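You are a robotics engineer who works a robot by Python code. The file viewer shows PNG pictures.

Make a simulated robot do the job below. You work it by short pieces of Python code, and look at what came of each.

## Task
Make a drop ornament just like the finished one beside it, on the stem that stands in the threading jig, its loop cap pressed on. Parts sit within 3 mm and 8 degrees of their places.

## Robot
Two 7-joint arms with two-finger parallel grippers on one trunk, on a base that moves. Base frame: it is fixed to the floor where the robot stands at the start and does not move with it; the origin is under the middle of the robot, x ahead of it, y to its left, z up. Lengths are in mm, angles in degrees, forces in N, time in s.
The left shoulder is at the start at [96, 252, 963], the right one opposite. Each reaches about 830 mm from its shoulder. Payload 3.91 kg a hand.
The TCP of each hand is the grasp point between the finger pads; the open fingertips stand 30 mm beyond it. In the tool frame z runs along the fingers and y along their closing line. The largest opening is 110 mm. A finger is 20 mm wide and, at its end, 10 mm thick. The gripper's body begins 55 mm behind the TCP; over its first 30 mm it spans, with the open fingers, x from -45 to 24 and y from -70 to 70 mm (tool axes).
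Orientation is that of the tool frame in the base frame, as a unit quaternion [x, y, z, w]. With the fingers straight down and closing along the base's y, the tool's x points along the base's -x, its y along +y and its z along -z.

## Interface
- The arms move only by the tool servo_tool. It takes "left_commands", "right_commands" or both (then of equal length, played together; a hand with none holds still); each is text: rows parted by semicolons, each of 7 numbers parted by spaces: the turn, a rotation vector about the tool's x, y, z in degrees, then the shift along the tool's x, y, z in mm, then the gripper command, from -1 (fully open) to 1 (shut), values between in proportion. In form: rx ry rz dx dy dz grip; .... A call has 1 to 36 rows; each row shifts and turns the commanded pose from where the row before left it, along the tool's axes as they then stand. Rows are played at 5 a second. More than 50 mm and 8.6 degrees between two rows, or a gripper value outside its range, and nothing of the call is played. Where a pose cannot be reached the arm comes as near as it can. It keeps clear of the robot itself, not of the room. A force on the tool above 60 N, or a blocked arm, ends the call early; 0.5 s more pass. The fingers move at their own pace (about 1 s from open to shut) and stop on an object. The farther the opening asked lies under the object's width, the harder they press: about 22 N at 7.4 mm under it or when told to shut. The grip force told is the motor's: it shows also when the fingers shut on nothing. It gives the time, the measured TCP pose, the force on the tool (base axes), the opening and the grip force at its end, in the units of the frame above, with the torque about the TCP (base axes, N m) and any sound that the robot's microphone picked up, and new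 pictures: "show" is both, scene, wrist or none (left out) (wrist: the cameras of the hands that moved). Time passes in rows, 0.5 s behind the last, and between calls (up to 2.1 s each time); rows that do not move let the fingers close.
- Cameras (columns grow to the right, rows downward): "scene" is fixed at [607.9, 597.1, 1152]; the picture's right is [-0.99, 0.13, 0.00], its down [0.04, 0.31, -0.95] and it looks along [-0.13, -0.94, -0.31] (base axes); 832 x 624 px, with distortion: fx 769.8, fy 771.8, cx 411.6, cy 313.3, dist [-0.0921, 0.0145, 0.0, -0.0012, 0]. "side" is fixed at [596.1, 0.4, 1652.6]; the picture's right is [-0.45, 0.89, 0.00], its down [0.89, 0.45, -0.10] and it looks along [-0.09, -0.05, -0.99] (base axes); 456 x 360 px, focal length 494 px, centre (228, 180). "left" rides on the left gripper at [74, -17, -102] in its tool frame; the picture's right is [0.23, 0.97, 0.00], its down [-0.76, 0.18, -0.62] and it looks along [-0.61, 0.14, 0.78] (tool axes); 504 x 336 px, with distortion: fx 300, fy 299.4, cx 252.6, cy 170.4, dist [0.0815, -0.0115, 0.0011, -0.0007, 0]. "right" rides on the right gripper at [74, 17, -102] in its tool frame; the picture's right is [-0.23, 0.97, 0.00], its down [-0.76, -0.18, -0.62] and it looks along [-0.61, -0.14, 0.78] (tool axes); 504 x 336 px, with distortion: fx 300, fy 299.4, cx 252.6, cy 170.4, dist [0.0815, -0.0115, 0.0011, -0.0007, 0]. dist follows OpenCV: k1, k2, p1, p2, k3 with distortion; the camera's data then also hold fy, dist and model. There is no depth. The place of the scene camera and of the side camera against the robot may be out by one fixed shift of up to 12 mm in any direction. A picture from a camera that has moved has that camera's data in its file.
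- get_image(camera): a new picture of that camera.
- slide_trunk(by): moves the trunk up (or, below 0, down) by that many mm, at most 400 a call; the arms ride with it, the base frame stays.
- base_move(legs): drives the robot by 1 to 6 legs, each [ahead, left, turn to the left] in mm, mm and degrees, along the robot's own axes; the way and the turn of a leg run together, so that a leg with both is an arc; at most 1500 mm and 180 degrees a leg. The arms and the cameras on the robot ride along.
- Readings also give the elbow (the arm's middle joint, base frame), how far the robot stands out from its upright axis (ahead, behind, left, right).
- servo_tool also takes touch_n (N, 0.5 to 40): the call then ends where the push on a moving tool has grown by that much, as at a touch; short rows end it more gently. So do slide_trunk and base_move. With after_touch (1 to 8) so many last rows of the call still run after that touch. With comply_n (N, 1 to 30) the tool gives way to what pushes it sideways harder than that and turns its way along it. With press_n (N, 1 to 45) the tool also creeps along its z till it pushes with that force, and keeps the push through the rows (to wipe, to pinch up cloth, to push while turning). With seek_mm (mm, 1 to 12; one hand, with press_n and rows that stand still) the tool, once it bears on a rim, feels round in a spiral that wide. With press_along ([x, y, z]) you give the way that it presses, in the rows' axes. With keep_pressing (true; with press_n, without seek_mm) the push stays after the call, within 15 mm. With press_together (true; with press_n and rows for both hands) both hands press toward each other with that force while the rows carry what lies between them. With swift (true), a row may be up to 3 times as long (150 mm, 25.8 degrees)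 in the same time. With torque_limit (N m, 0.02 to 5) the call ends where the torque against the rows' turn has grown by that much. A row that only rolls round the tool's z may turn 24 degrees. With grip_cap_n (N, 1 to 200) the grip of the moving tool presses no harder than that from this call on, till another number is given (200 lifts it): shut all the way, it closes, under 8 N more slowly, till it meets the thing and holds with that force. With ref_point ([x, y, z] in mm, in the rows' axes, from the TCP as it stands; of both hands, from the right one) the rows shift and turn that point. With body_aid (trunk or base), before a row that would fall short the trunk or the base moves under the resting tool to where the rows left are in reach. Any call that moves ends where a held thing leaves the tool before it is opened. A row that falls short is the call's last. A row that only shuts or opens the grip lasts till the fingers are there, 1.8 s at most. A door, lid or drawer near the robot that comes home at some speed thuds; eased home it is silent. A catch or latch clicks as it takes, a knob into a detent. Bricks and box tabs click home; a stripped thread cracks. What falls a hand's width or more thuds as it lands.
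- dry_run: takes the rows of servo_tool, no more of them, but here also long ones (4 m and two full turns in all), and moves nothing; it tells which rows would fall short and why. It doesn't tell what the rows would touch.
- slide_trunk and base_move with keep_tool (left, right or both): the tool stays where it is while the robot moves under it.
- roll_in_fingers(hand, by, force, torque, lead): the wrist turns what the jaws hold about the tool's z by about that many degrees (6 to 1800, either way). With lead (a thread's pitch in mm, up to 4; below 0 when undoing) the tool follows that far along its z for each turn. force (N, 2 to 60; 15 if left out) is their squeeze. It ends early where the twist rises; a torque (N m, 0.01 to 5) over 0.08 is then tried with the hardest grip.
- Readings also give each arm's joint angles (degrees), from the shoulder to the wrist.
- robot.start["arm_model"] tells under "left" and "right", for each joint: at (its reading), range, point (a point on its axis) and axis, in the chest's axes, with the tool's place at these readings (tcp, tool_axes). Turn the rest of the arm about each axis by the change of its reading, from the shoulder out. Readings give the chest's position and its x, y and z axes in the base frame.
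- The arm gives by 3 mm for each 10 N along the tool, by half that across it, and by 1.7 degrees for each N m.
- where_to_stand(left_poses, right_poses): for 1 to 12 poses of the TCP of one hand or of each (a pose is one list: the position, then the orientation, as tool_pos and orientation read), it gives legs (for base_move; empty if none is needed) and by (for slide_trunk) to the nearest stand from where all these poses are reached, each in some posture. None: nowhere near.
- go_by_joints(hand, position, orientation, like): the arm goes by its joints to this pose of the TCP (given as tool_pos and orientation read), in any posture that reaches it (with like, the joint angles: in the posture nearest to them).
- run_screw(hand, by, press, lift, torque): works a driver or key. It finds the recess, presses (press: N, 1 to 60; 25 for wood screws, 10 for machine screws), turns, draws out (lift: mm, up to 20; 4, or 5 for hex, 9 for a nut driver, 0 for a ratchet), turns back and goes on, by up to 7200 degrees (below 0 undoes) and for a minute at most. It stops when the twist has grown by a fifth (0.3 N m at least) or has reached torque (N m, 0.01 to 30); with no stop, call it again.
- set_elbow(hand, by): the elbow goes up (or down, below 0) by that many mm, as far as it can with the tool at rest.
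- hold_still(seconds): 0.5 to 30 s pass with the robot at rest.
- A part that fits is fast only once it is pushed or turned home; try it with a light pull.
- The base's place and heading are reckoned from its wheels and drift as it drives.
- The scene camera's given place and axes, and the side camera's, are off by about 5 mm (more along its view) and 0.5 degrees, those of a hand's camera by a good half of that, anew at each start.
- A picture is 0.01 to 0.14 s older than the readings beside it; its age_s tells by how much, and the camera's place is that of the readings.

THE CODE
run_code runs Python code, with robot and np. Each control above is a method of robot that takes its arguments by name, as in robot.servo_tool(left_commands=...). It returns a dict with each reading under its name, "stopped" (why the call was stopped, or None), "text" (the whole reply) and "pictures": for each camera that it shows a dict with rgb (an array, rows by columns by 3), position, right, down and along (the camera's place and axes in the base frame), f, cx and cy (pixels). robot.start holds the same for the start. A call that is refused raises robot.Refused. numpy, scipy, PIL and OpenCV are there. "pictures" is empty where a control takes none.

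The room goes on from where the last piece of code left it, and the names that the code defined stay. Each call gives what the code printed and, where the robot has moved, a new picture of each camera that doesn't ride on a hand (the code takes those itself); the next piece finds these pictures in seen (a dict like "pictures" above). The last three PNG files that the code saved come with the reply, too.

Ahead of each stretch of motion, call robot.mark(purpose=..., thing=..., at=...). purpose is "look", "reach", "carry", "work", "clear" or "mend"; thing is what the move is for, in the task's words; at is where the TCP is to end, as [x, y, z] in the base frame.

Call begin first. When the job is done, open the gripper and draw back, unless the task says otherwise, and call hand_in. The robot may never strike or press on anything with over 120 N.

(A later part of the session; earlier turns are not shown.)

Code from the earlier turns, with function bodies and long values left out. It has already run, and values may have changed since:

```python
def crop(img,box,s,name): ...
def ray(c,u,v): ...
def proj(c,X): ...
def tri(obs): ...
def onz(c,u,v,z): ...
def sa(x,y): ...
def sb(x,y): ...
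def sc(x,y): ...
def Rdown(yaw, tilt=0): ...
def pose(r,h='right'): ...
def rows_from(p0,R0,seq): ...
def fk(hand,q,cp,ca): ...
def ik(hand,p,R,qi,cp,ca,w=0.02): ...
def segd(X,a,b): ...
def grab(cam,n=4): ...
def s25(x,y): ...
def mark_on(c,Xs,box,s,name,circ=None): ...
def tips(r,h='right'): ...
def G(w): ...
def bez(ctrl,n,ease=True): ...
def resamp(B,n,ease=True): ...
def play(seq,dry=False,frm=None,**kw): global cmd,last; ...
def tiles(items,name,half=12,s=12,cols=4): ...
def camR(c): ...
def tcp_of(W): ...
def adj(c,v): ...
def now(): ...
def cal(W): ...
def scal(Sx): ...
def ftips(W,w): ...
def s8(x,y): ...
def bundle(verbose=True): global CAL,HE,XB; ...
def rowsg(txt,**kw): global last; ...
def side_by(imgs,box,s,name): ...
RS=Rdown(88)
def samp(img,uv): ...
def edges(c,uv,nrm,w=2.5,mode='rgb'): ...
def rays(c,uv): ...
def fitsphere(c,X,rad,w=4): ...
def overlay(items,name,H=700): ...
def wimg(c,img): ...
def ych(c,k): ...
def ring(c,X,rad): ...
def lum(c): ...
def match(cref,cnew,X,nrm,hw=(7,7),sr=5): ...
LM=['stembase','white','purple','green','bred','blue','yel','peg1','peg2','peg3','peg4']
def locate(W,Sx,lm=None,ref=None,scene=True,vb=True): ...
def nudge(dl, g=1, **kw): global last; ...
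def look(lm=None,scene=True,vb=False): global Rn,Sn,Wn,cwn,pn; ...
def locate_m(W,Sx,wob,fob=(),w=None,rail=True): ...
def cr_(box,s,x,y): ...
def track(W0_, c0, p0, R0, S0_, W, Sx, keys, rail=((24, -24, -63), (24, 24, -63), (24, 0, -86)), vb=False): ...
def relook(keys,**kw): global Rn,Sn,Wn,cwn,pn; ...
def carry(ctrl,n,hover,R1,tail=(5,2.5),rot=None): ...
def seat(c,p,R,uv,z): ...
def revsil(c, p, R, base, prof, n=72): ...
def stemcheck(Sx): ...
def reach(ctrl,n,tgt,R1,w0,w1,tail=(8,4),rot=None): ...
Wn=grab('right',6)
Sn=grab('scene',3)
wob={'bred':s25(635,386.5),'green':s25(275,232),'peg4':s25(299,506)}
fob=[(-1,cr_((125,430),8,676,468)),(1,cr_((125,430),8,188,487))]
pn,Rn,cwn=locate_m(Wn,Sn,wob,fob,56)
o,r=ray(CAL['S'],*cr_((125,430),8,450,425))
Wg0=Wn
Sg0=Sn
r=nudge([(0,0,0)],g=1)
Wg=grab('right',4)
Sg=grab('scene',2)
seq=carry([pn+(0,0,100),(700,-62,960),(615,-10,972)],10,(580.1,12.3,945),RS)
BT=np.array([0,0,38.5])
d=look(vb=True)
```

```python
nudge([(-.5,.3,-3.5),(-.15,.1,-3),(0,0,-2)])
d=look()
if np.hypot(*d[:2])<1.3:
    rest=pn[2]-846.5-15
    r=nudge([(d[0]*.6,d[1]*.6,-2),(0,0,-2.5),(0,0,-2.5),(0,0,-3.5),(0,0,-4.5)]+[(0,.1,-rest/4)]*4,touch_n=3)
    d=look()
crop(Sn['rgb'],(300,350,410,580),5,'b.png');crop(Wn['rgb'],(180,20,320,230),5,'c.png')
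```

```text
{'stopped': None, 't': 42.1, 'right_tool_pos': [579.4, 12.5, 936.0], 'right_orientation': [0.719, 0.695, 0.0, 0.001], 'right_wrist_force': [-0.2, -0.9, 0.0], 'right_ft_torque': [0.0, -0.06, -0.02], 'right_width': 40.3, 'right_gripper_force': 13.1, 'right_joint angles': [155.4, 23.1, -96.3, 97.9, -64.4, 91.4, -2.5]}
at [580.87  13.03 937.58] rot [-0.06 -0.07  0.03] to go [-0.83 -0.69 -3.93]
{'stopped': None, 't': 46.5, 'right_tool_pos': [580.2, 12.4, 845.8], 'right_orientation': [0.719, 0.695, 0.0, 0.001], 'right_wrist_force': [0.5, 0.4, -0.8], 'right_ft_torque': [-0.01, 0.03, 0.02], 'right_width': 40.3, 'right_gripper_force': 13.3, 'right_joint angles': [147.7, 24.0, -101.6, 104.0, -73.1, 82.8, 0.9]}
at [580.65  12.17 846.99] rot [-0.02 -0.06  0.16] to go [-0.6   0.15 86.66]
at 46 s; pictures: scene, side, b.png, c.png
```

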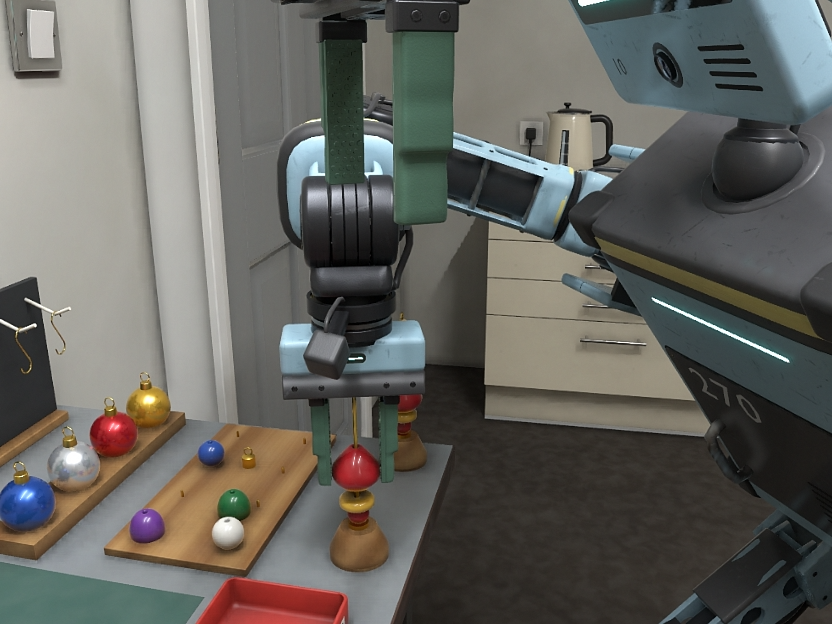

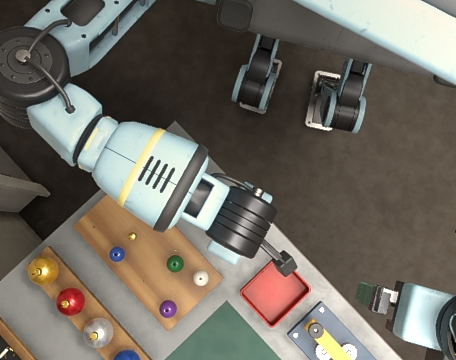

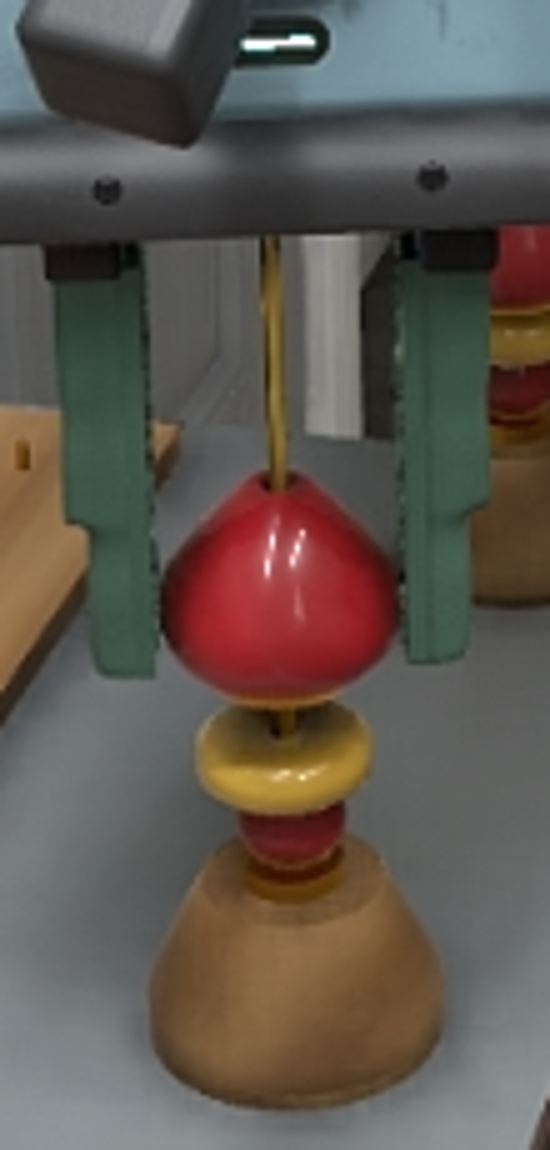

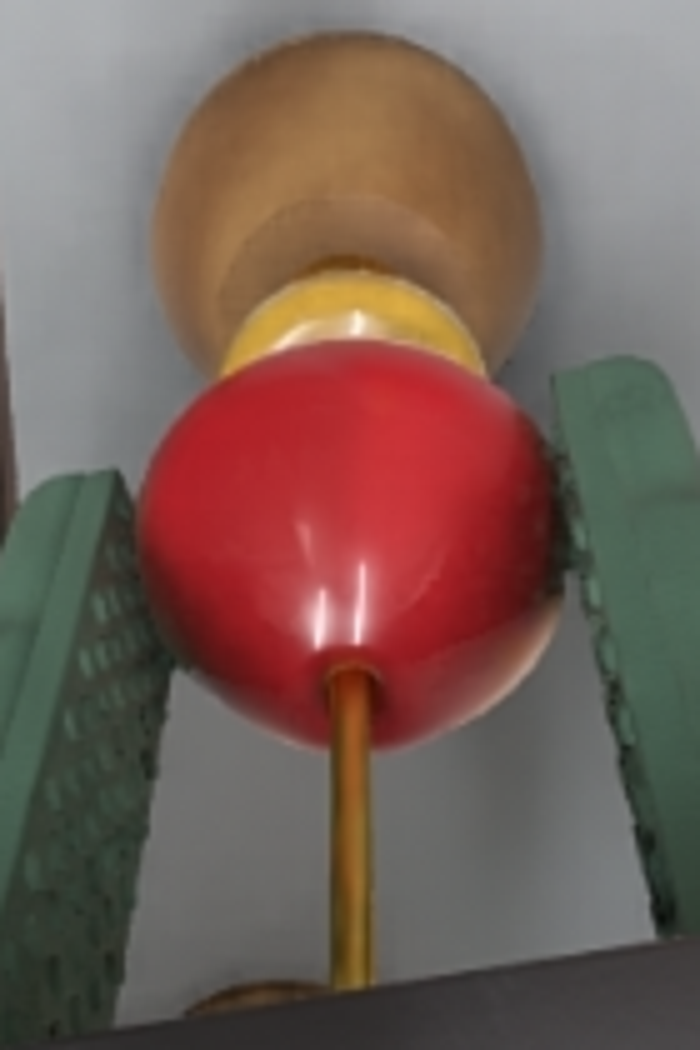

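```python
robot.mark(purpose='clear',thing='big red onion bead',at=[581,12,847])
nudge([(0,0,0)],g=G(56))
d=look();Sp=Sn
robot.mark(purpose='reach',thing='white ball bead',at=[693,-2,785])
seq=reach([pn+(-6,-35,50),(625,-55,900),(700,-8,900),(693,-2,870)],9,(693,-1.8,793),RS,56,46)
print(np.array([s[0] for s in seq]))
play(seq,frm=(pn,Rn))
Wn=grab('right',6);Sn=grab('scene',3);stemcheck(Sn)
mark_on(cal(Wn),list(XB.values()),(0,0,504,336),2.5,'a.png')
mark_on(scal(Sn),list(XB.values())+ftips(Wn,46),(170,480,280,570),8,'b.png')
crop(Sn['rgb'],(315,305,440,580),4,'c.png')
```

```text
{'stopped': None, 't': 47.0, 'right_tool_pos': [580.2, 12.4, 845.7], 'right_orientation': [0.719, 0.695, 0.0, 0.0], 'right_wrist_force': [-0.7, 0.0, -0.5], 'right_mean force': [0.15, -0.16, -0.33], 'right_ft_torque': [-0.02, -0.03, -0.04], 'right_width': 56.2, 'right_gripper_force': 0.0, 'right_joint angles': [147.7, 24.0, -101.6, 104.0, -73.1, 82.8, 0.9]}
at [580.64  12.21 846.91] rot [-0.02 -0.07  0.13] to go [-0.6   0.11 86.74]
[[580.43   4.16 857.62]
 [586.07  -9.47 873.22]
 [605.36 -22.54 886.94]
 [635.45 -25.77 891.84]
 [666.03 -19.06 885.79]
 [686.75  -8.68 866.09]
 [692.61  -3.31 839.98]
 [693.06  -1.98 818.41]
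 [693.    -1.8  805.  ]
 [693.    -1.8  797.  ]
 [693.    -1.8  793.  ]]
t 49.5 stopped None pos [691.4  -2.9 788.8] err [-1.6 -1.1 -4.2] rot err [ 0.08 -0.08  0.06]
{'right_orientation': [0.719, 0.695, 0.001, 0.0], 'right_wrist_force': [-0.7, -0.3, 0.7], 'right_ft_torque': [-0.02, -0.01, -0.02], 'right_width': 46.4, 'right_gripper_force': 0.0, 'right_joint angles': [139.5, 21.8, -105.4, 82.0, -77.5, 80.8, -18.4], 'right_elbow': [557.6, -278.5, 1021.4], "right joints allow a turn about the tool's z of": [200.0, -150.0], 'robot x, y, heading': [86.1, -21.6, 12.1], 'chest position': [162.1, -4.3, 975.8]}
stem tip shift px [ 0.06 -0.05] 0.9794129729270935
at 50 s; pictures: scene, side, a.png, b.png, c.png
```

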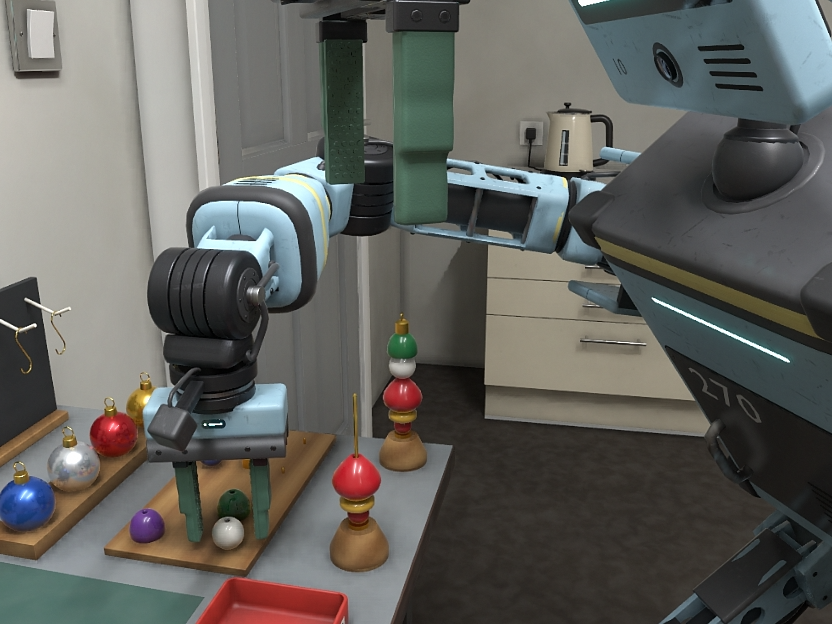

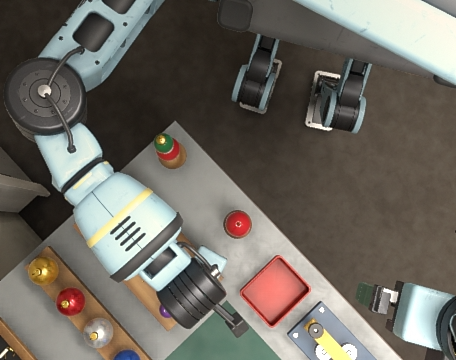

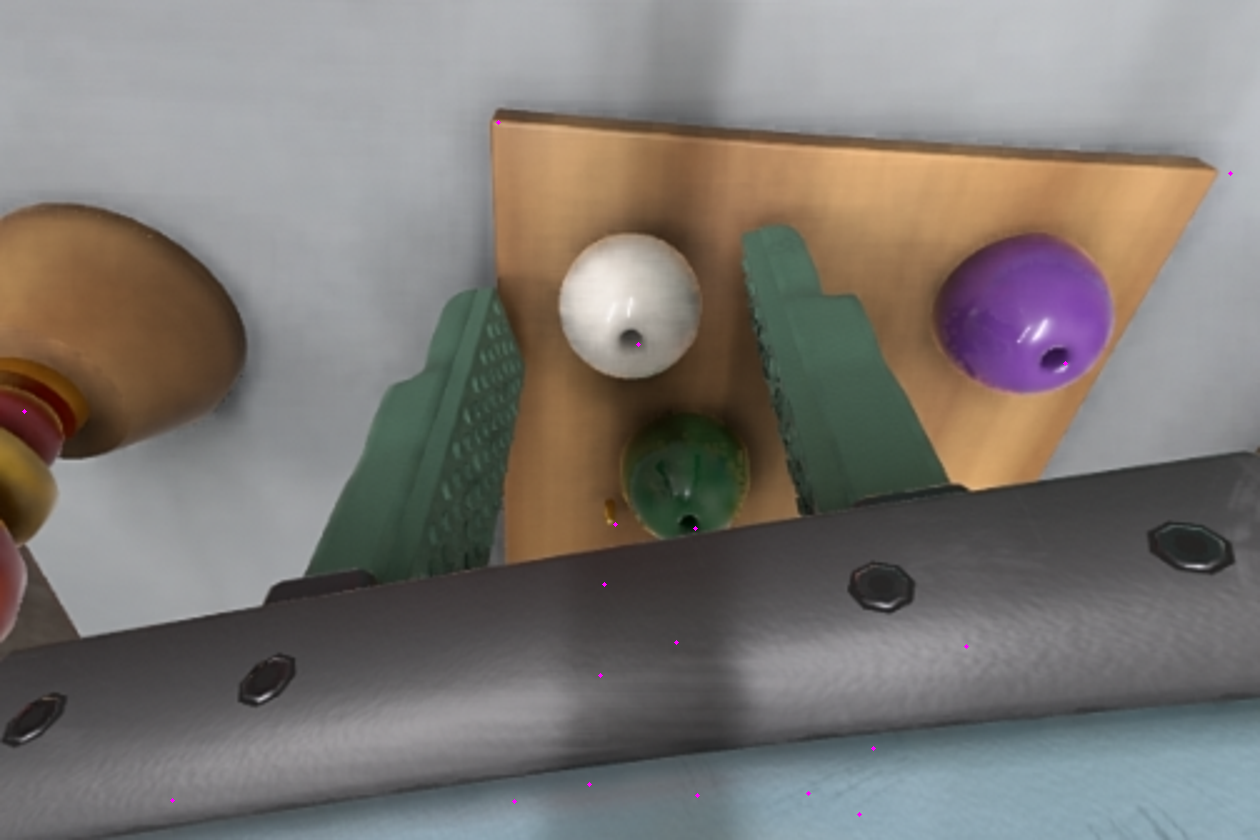

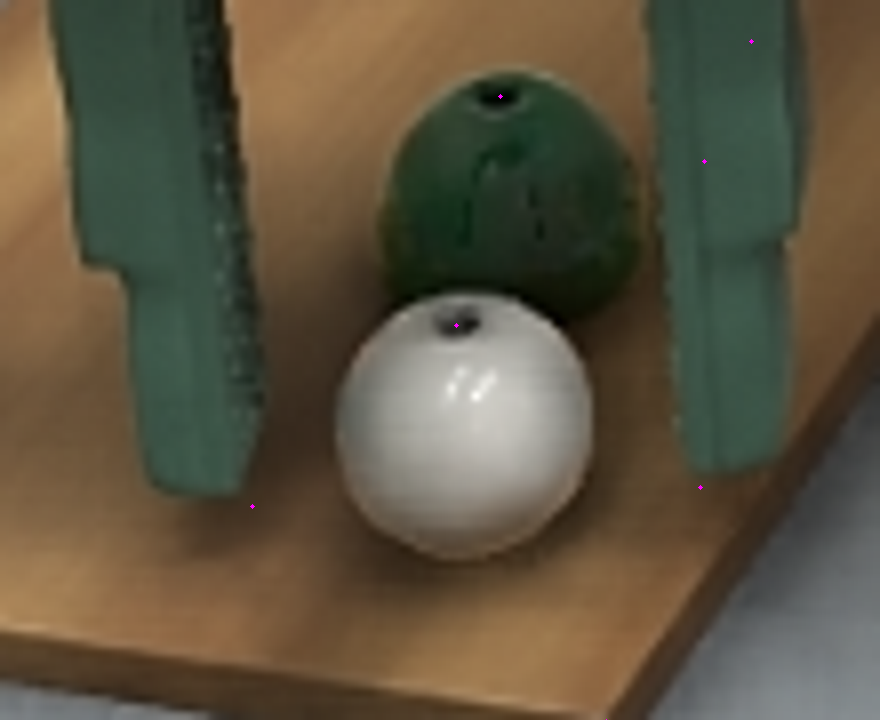

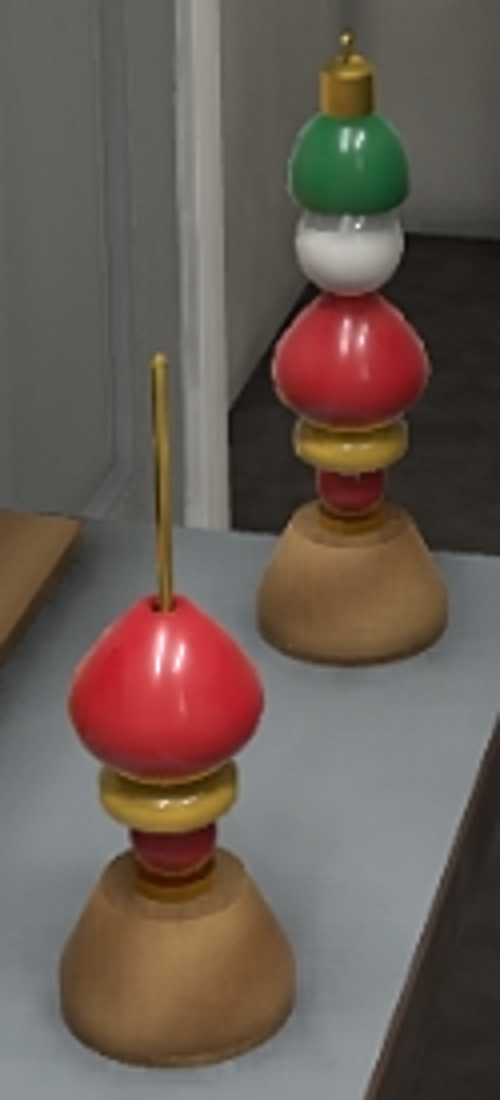

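```python
wob={'white':s25(631,340),'green':s25(689,524),'purple':s25(1055,360),'peg3':s25(610,521),'boardc3':s25(492,120),'boardc2':s25(1218,170)}
fob=[(-1,cr_((170,480),8,688,474)),(1,cr_((170,480),8,238,496))]
pn,Rn,cwn=locate_m(Wn,Sn,wob,fob,46.4)
print(Rn.inv().apply(XB['white']-pn),XB['white']-pn)
d=np.array([XB['white'][0],XB['white'][1],785.5])-pn
nudge([(d[0]*.55,d[1]*.6,d[2]*.55),(d[0]*.25,d[1]*.3,d[2]*.45)],g=G(46))
relook(['white','purple','boardc3','boardc2'])
e=Rn.inv().apply(XB['white']-pn);print(e)
Wg0=Wn;Sg0=Sn;pg=(pn,Rn)
if abs(e[1])<1.3 and abs(e[0])<3:
    r=nudge([(0,0,0)],g=1)
Wg=grab('right',4);Sg=grab('scene',2)
side_by([Wg0,Wg],(195,75,310,180),6,'a.png');side_by([Sg0,Sg],(185,495,270,560),8,'b.png')
```

```text
1 [-0.4  0.   0.4  0.  -0.1 -0.6  0.4 -0.2 -0.1 -0.4 -0.   1.   0.4  0.7
  0.2 -0.3 -0.2  0.6  1.2  0.8 -1.   0.1  0.1  0.1] 
located [692.12  -2.51 790.48] [ 0.11 -0.15  0.09]
[ 0.75  0.84 15.35] [  0.9    0.75 -15.35]
{'stopped': None, 't': 50.3, 'right_tool_pos': [692.0, -1.9, 784.5], 'right_orientation': [0.719, 0.695, 0.001, 0.0], 'right_wrist_force': [-0.2, 0.6, -0.5], 'right_ft_torque': [0.02, 0.02, 0.02], 'right_width': 46.4, 'right_gripper_force': 0.0, 'right_joint angles': [139.1, 21.7, -105.5, 81.8, -77.8, 80.5, -18.5]}
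[('white', 0.99), ('purple', 0.98), ('boardc3', 0.99), ('boardc2', 0.97)] 3 maxres 2.0 
located [692.8   -2.18 785.95] rot [ 0.02 -0.15  0.12]
[ 0.41  0.17 10.81]
{'stopped': None, 't': 51.8, 'right_tool_pos': [691.9, -1.6, 784.9], 'right_orientation': [0.719, 0.695, 0.001, 0.0], 'right_wrist_force': [-0.4, -0.7, -0.1], 'right_mean force': [-0.03, 0.0, 0.07], 'right_ft_torque': [0.0, 0.02, -0.01], 'right_width': 26.7, 'right_gripper_force': 12.7, 'right_joint angles': [139.1, 21.7, -105.5, 81.8, -77.8, 80.5, -18.4]}
at 52 s; pictures: scene, side, a.png, b.png
```

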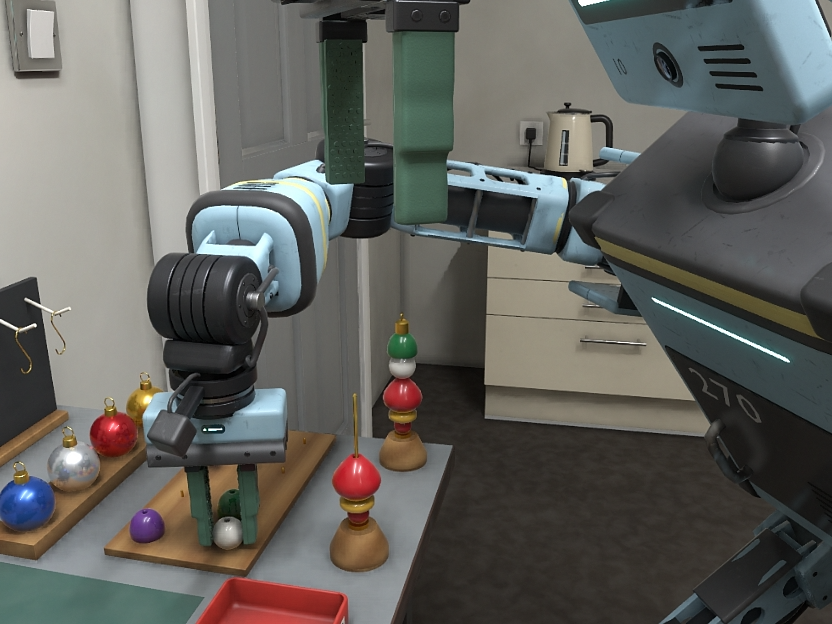

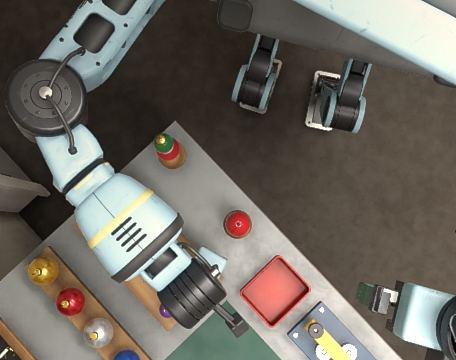

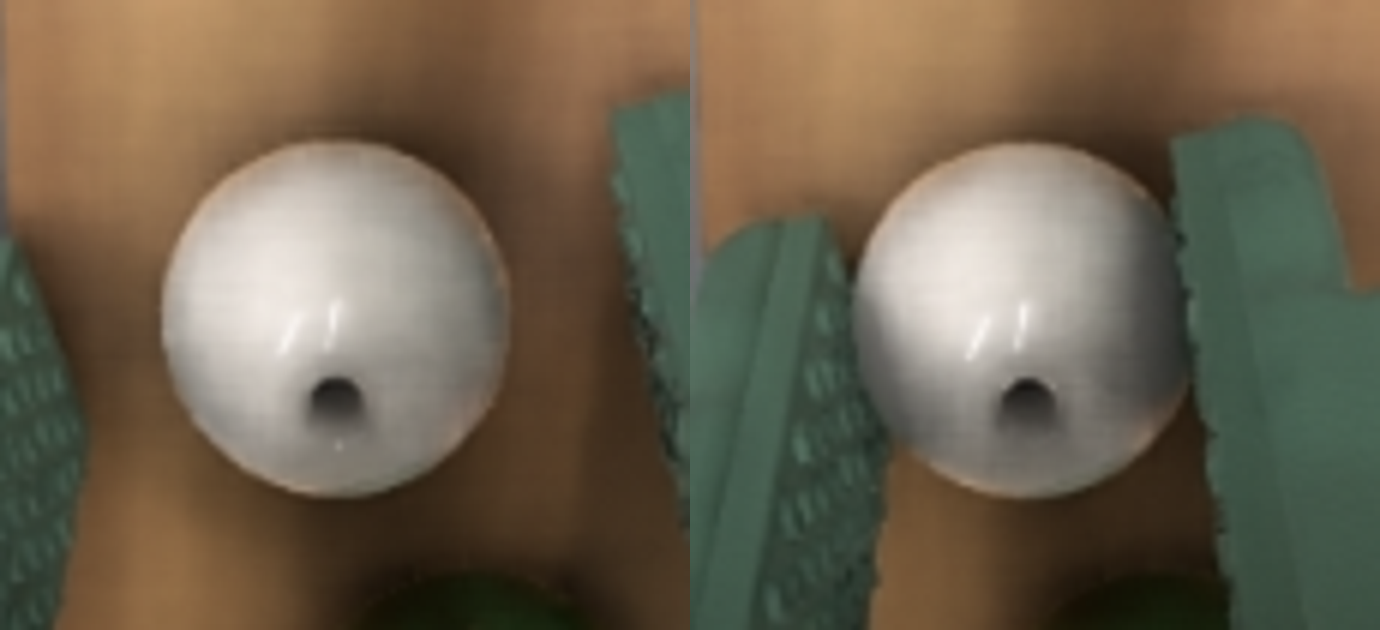

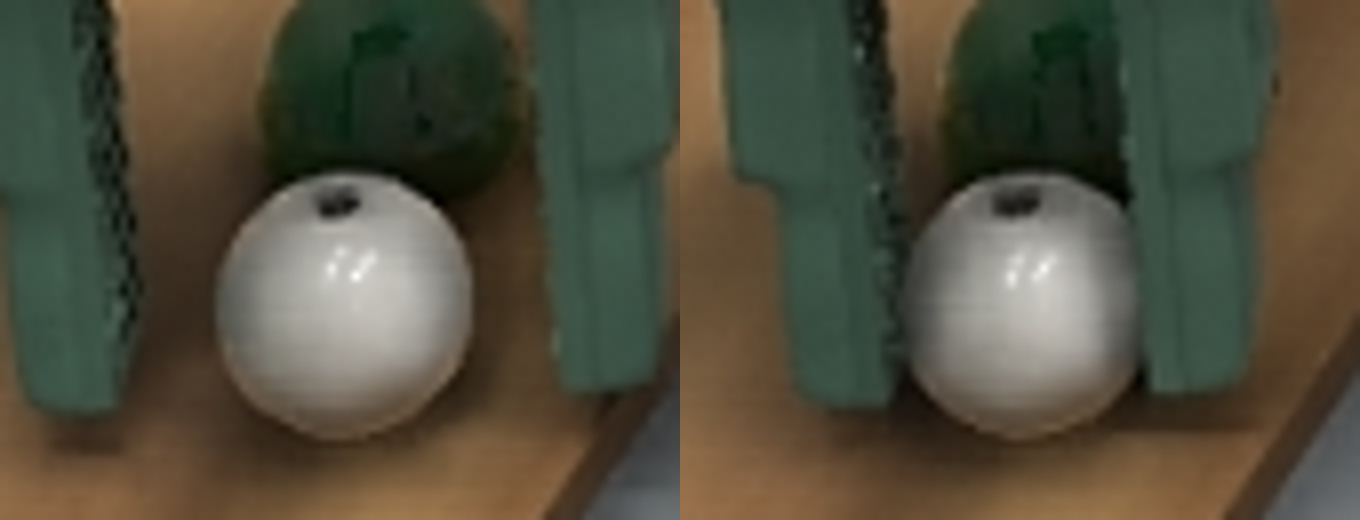

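```python
robot.mark(purpose='carry',thing='white ball bead',at=[580,12,878])
seq=carry([pn+(0,0,110),(685,2,965),(610,10,975)],9,(580.1,12.1,942),RS);print(np.array([s[0] for s in seq]))
play(seq,frm=(pn,Rn))
BT=np.array([0.3,0,37.3]);LM.remove('white')
d=look(vb=True);stemcheck(Sn)
Xg=pn+Rn.apply([0,0,23.8]);a=fitsphere(cwn,Xg,13.6,2);b=fitsphere(scal(Sn),Xg,13.6,2)
Xc,e=tri([(cwn,*a[0]),(scal(Sn),*b[0])]);print(Xc,e,Rn.inv().apply(Xc-pn),seat(cwn,pn,Rn,a[0],23.8))
mark_on(scal(Sn),[pn+Rn.apply((.3,0,z)) for z in(10.8,23.8,37.3)],(310,325,400,425),9,'b.png')
side_by([Wg,Wn],(195,75,310,180),6,'a.png')
```

```text
[[692.73  -2.15 801.25]
 [692.17  -1.95 825.91]
 [690.04  -1.38 857.19]
 [684.14  -0.14 892.01]
 [670.77   2.08 925.99]
 [646.79   5.34 951.32]
 [617.38   8.7  960.64]
 [593.26  11.04 957.09]
 [580.1   12.1  949.5 ]
 [580.1   12.1  944.5 ]
 [580.1   12.1  942.  ]]
t 54.5 stopped None pos [580.3  14.9 941.5] err [ 0.2  2.8 -0.5] rot err [ 0.09  0.24 -0.27]
{'right_orientation': [0.721, 0.693, -0.001, -0.002], 'right_wrist_force': [0.2, 0.0, -1.6], 'right_ft_torque': [-0.01, -0.03, 0.0], 'right_width': 26.7, 'right_gripper_force': 13.0, 'right_joint angles': [156.0, 22.7, -96.7, 97.0, -63.5, 91.3, -2.6], 'right_elbow': [527.1, -289.2, 1112.9], "right joints allow a turn about the tool's z of": [180.0, -170.0], 'robot x, y, heading': [86.1, -21.6, 12.1], 'chest position': [162.1, -4.2, 975.3]}
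[('purple', 0.98), ('green', 0.98), ('blue', 0.98), ('peg3', 0.94), ('peg4', 0.96), ((24, -38, -63), 0.98), ((24, 38, -63), 0.99), ((24, 0, -86), 0.92)] res [ 0.1  0.  -0.3 -0.6 -0.7 -0.1  0.7  0.1  0.3  0.6  0.5  0.4 -0.2 -0.9
 -0.2  0.4  1.4  0.1 -0.6  0.1 -0.  -0.4]
located [581.63  14.57 942.59] rot [ 0.15  0.2  -0.52]
at [581.63  14.57 942.59] rot [ 0.15  0.2  -0.52] to go [ -1.43  -2.67 -10.14]
stem tip shift px [-0.08  0.02] 0.9835756421089172
[581.48  13.87 917.99] [0.015864823827641854, 0.01586482382801136] [-0.77 -0.04 24.59] [-0.32  0.05 23.8 ]
at 54 s; pictures: scene, side, b.png, a.png
```

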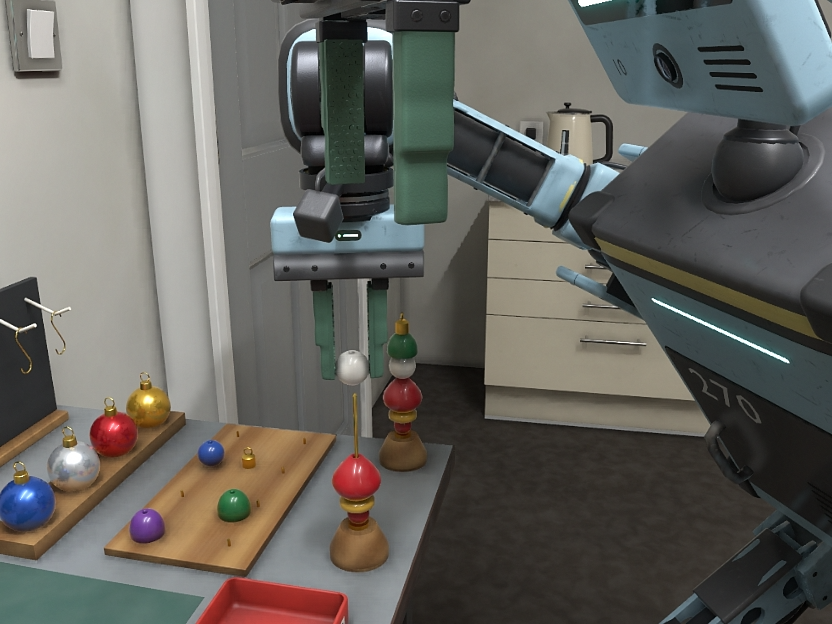

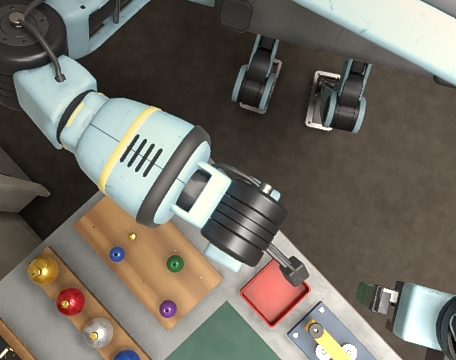

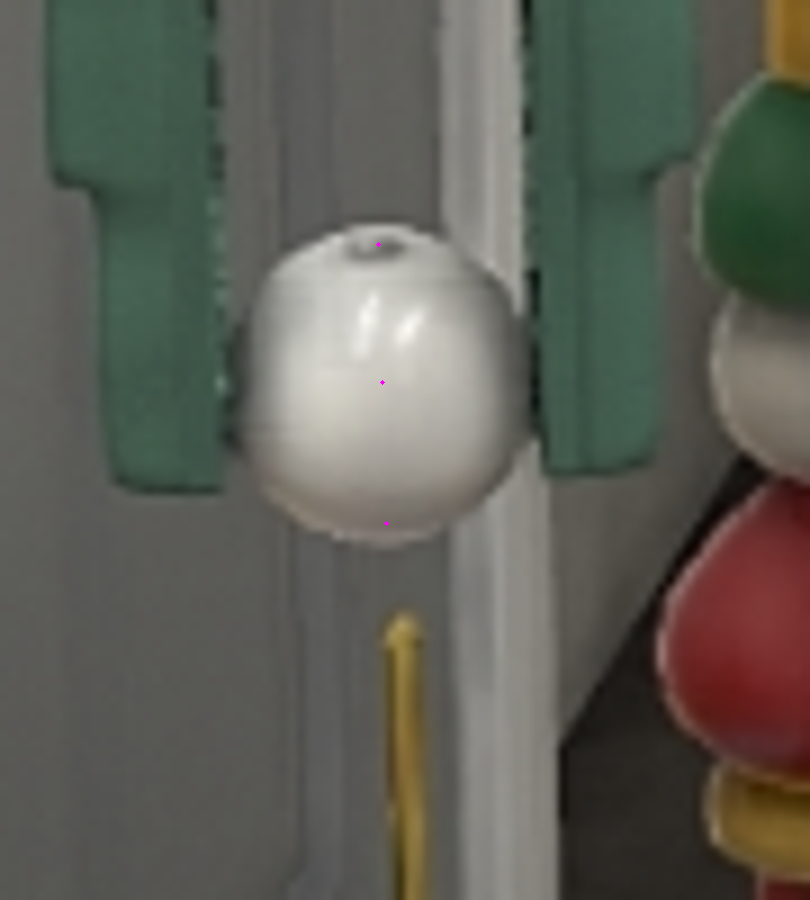

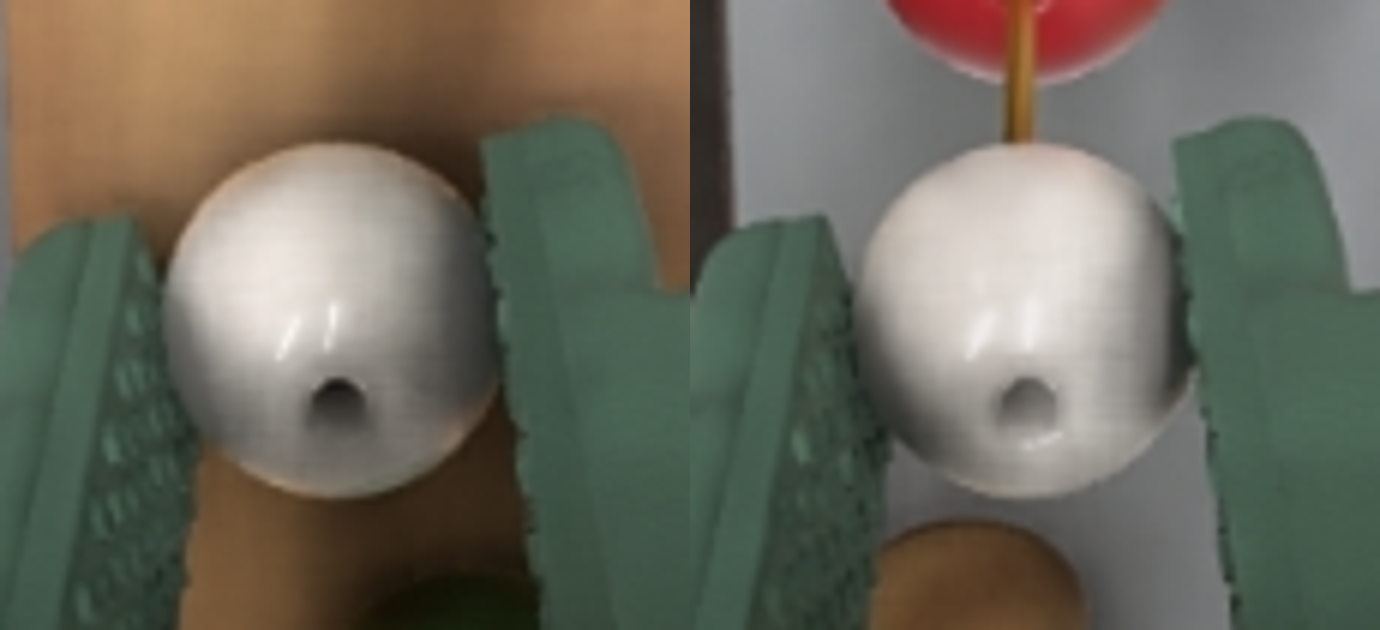

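```python
def zat(uv,y=12.4):
    o,r=ray(CAL['S'],*uv);return o+r*(y-o[1])/r[1]
print('onion top',zat(cr_((315,305),4,163,604)))
BT=np.array([-.4,0,37.5])
nudge([(-.8,-1.1,-2.5),(-.3,-.5,-2.5),(0,0,-1.5)])
d=look()
if np.hypot(*d[:2])<1.3:
    rest=pn[2]-879.5-15
    r=nudge([(d[0]*.6,d[1]*.6,-2),(0,0,-2.5),(0,0,-2.5),(0,0,-3.5),(0,0,-4.5)]+[(0,0,-(rest-5)/2)]*2+[(0,0,-3),(0,0,-2)],touch_n=3)
    d=look()
crop(Sn['rgb'],(300,350,410,580),5,'b.png');crop(Wn['rgb'],(180,20,320,230),5,'c.png')
```

```text
onion top [580.68  12.4  838.27]
{'stopped': None, 't': 55.4, 'right_tool_pos': [578.9, 12.5, 936.1], 'right_orientation': [0.721, 0.693, -0.001, -0.002], 'right_wrist_force': [0.1, -0.1, -0.2], 'right_ft_torque': [0.01, 0.0, -0.04], 'right_width': 26.7, 'right_gripper_force': 13.2, 'right_joint angles': [155.6, 23.3, -96.9, 98.1, -64.0, 90.8, -2.2]}
at [580.32  12.17 937.62] rot [ 0.12  0.19 -0.49] to go [-0.09  0.45 -4.97]
{'stopped': None, 't': 58.7, 'right_tool_pos': [577.9, 12.7, 877.8], 'right_orientation': [0.721, 0.693, -0.001, -0.002], 'right_wrist_force': [0.6, 0.9, 0.6], 'right_ft_torque': [-0.02, 0.03, 0.02], 'right_width': 26.7, 'right_gripper_force': 12.9, 'right_joint angles': [150.5, 24.1, -99.6, 102.5, -69.6, 85.6, 0.2]}
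at [580.11  12.35 879.39] rot [ 0.03  0.15 -0.5 ] to go [ 0.1   0.33 53.26]
at 59 s; pictures: scene, side, b.png, c.png
```

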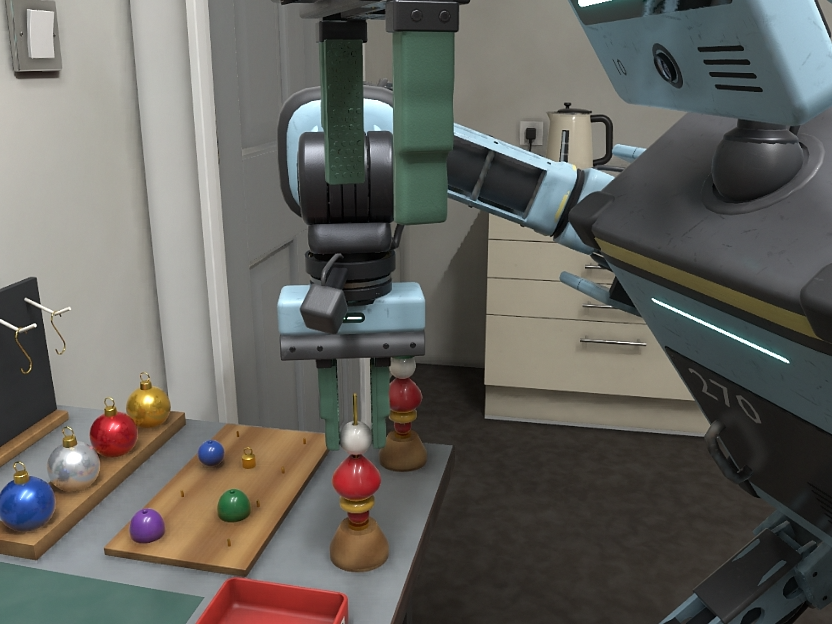

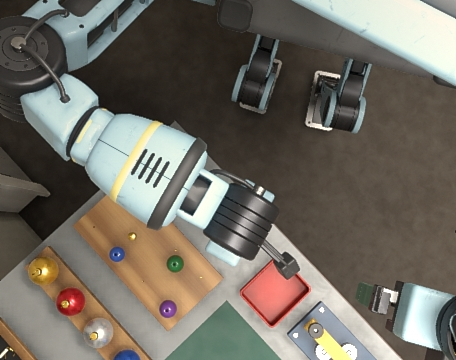

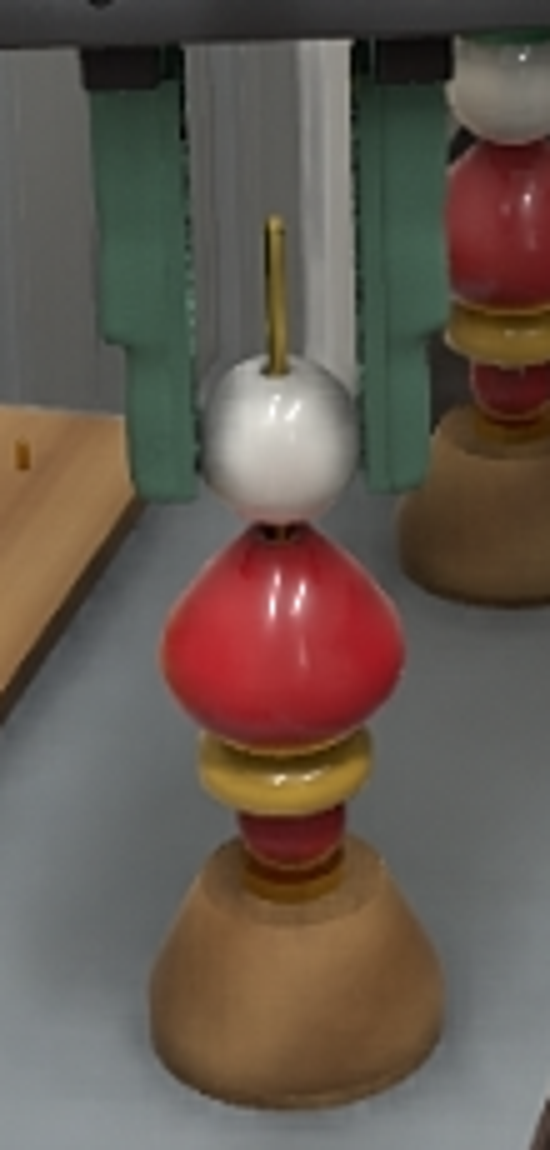

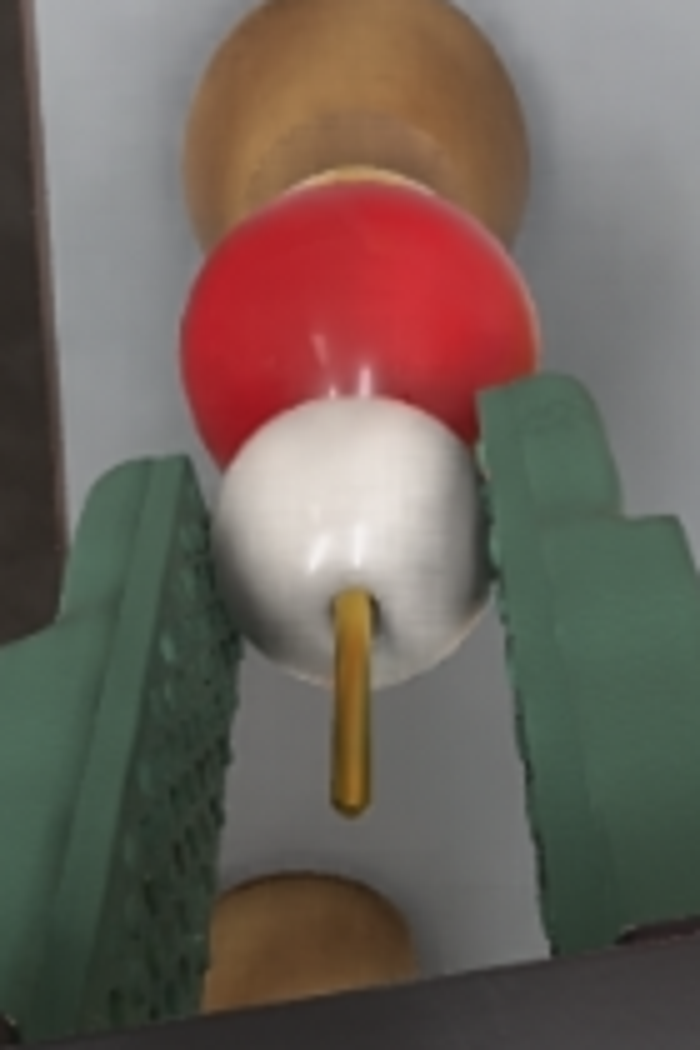

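```python
robot.mark(purpose='clear',thing='white ball bead',at=[580,12,879])
nudge([(0,0,0)],g=G(48))
d=look();Sp=Sn;Wp=Wn;cwp=cwn
R68=Rdown(68)
robot.mark(purpose='reach',thing='green dome bead',at=[693,-54,780])
seq=reach([pn+(-4,-40,35),(625,-62,915),(698,-55,900),(693,-54,870)],9,(693.2,-54.2,792),R68,48,46)
print(np.array([s[0] for s in seq]))
play(seq,frm=(pn,Rn))
Wn=grab('right',6);Sn=grab('scene',3);stemcheck(Sn)
mark_on(cal(Wn),list(XB.values()),(0,0,504,336),2.5,'a.png')
mark_on(scal(Sn),list(XB.values())+ftips(Wn,46),(180,455,290,545),8,'b.png')
crop(Sn['rgb'],(315,305,440,580),4,'c.png')
```

```text
{'stopped': None, 't': 59.2, 'right_tool_pos': [577.9, 12.7, 877.7], 'right_orientation': [0.721, 0.693, -0.001, -0.002], 'right_wrist_force': [1.0, 0.2, 0.2], 'right_mean force': [-0.01, 0.22, -0.25], 'right_ft_torque': [0.01, 0.01, 0.01], 'right_width': 47.7, 'right_gripper_force': 0.2, 'right_joint angles': [150.5, 24.1, -99.6, 102.5, -69.6, 85.6, 0.2]}
at [580.06  12.27 879.09] rot [ 0.07  0.15 -0.5 ] to go [ 0.15  0.39 53.56]
[[580.48   1.61 887.63]
 [588.1  -15.83 898.44]
 [608.15 -33.96 904.85]
 [636.81 -46.79 902.93]
 [666.43 -53.2  890.86]
 [686.49 -54.57 867.03]
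 [692.5  -54.29 839.75]
 [693.19 -54.18 817.69]
 [693.2  -54.2  804.  ]
 [693.2  -54.2  796.  ]
 [693.2  -54.2  792.  ]]
t 61.9 stopped None pos [692.4 -53.3 792. ] err [-0.8  0.9  0. ] rot err [-0.22 -0.29  0.49]
{'right_orientation': [0.827, 0.563, 0.001, 0.003], 'right_wrist_force': [0.3, -0.2, -0.3], 'right_ft_torque': [0.0, 0.01, 0.0], 'right_width': 47.7, 'right_gripper_force': 0.0, 'right_joint angles': [142.4, 29.5, -108.2, 88.5, -77.1, 79.8, -0.7], 'right_elbow': [550.1, -323.5, 1029.5], "right joints allow a turn about the tool's z of": [180.0, -170.0], 'robot x, y, heading': [86.1, -21.6, 12.1], 'chest position': [163.1, -4.1, 974.3]}
stem tip shift px [-0.13 -0.02] 0.9680812358856201
at 62 s; pictures: scene, side, a.png, b.png, c.png
```

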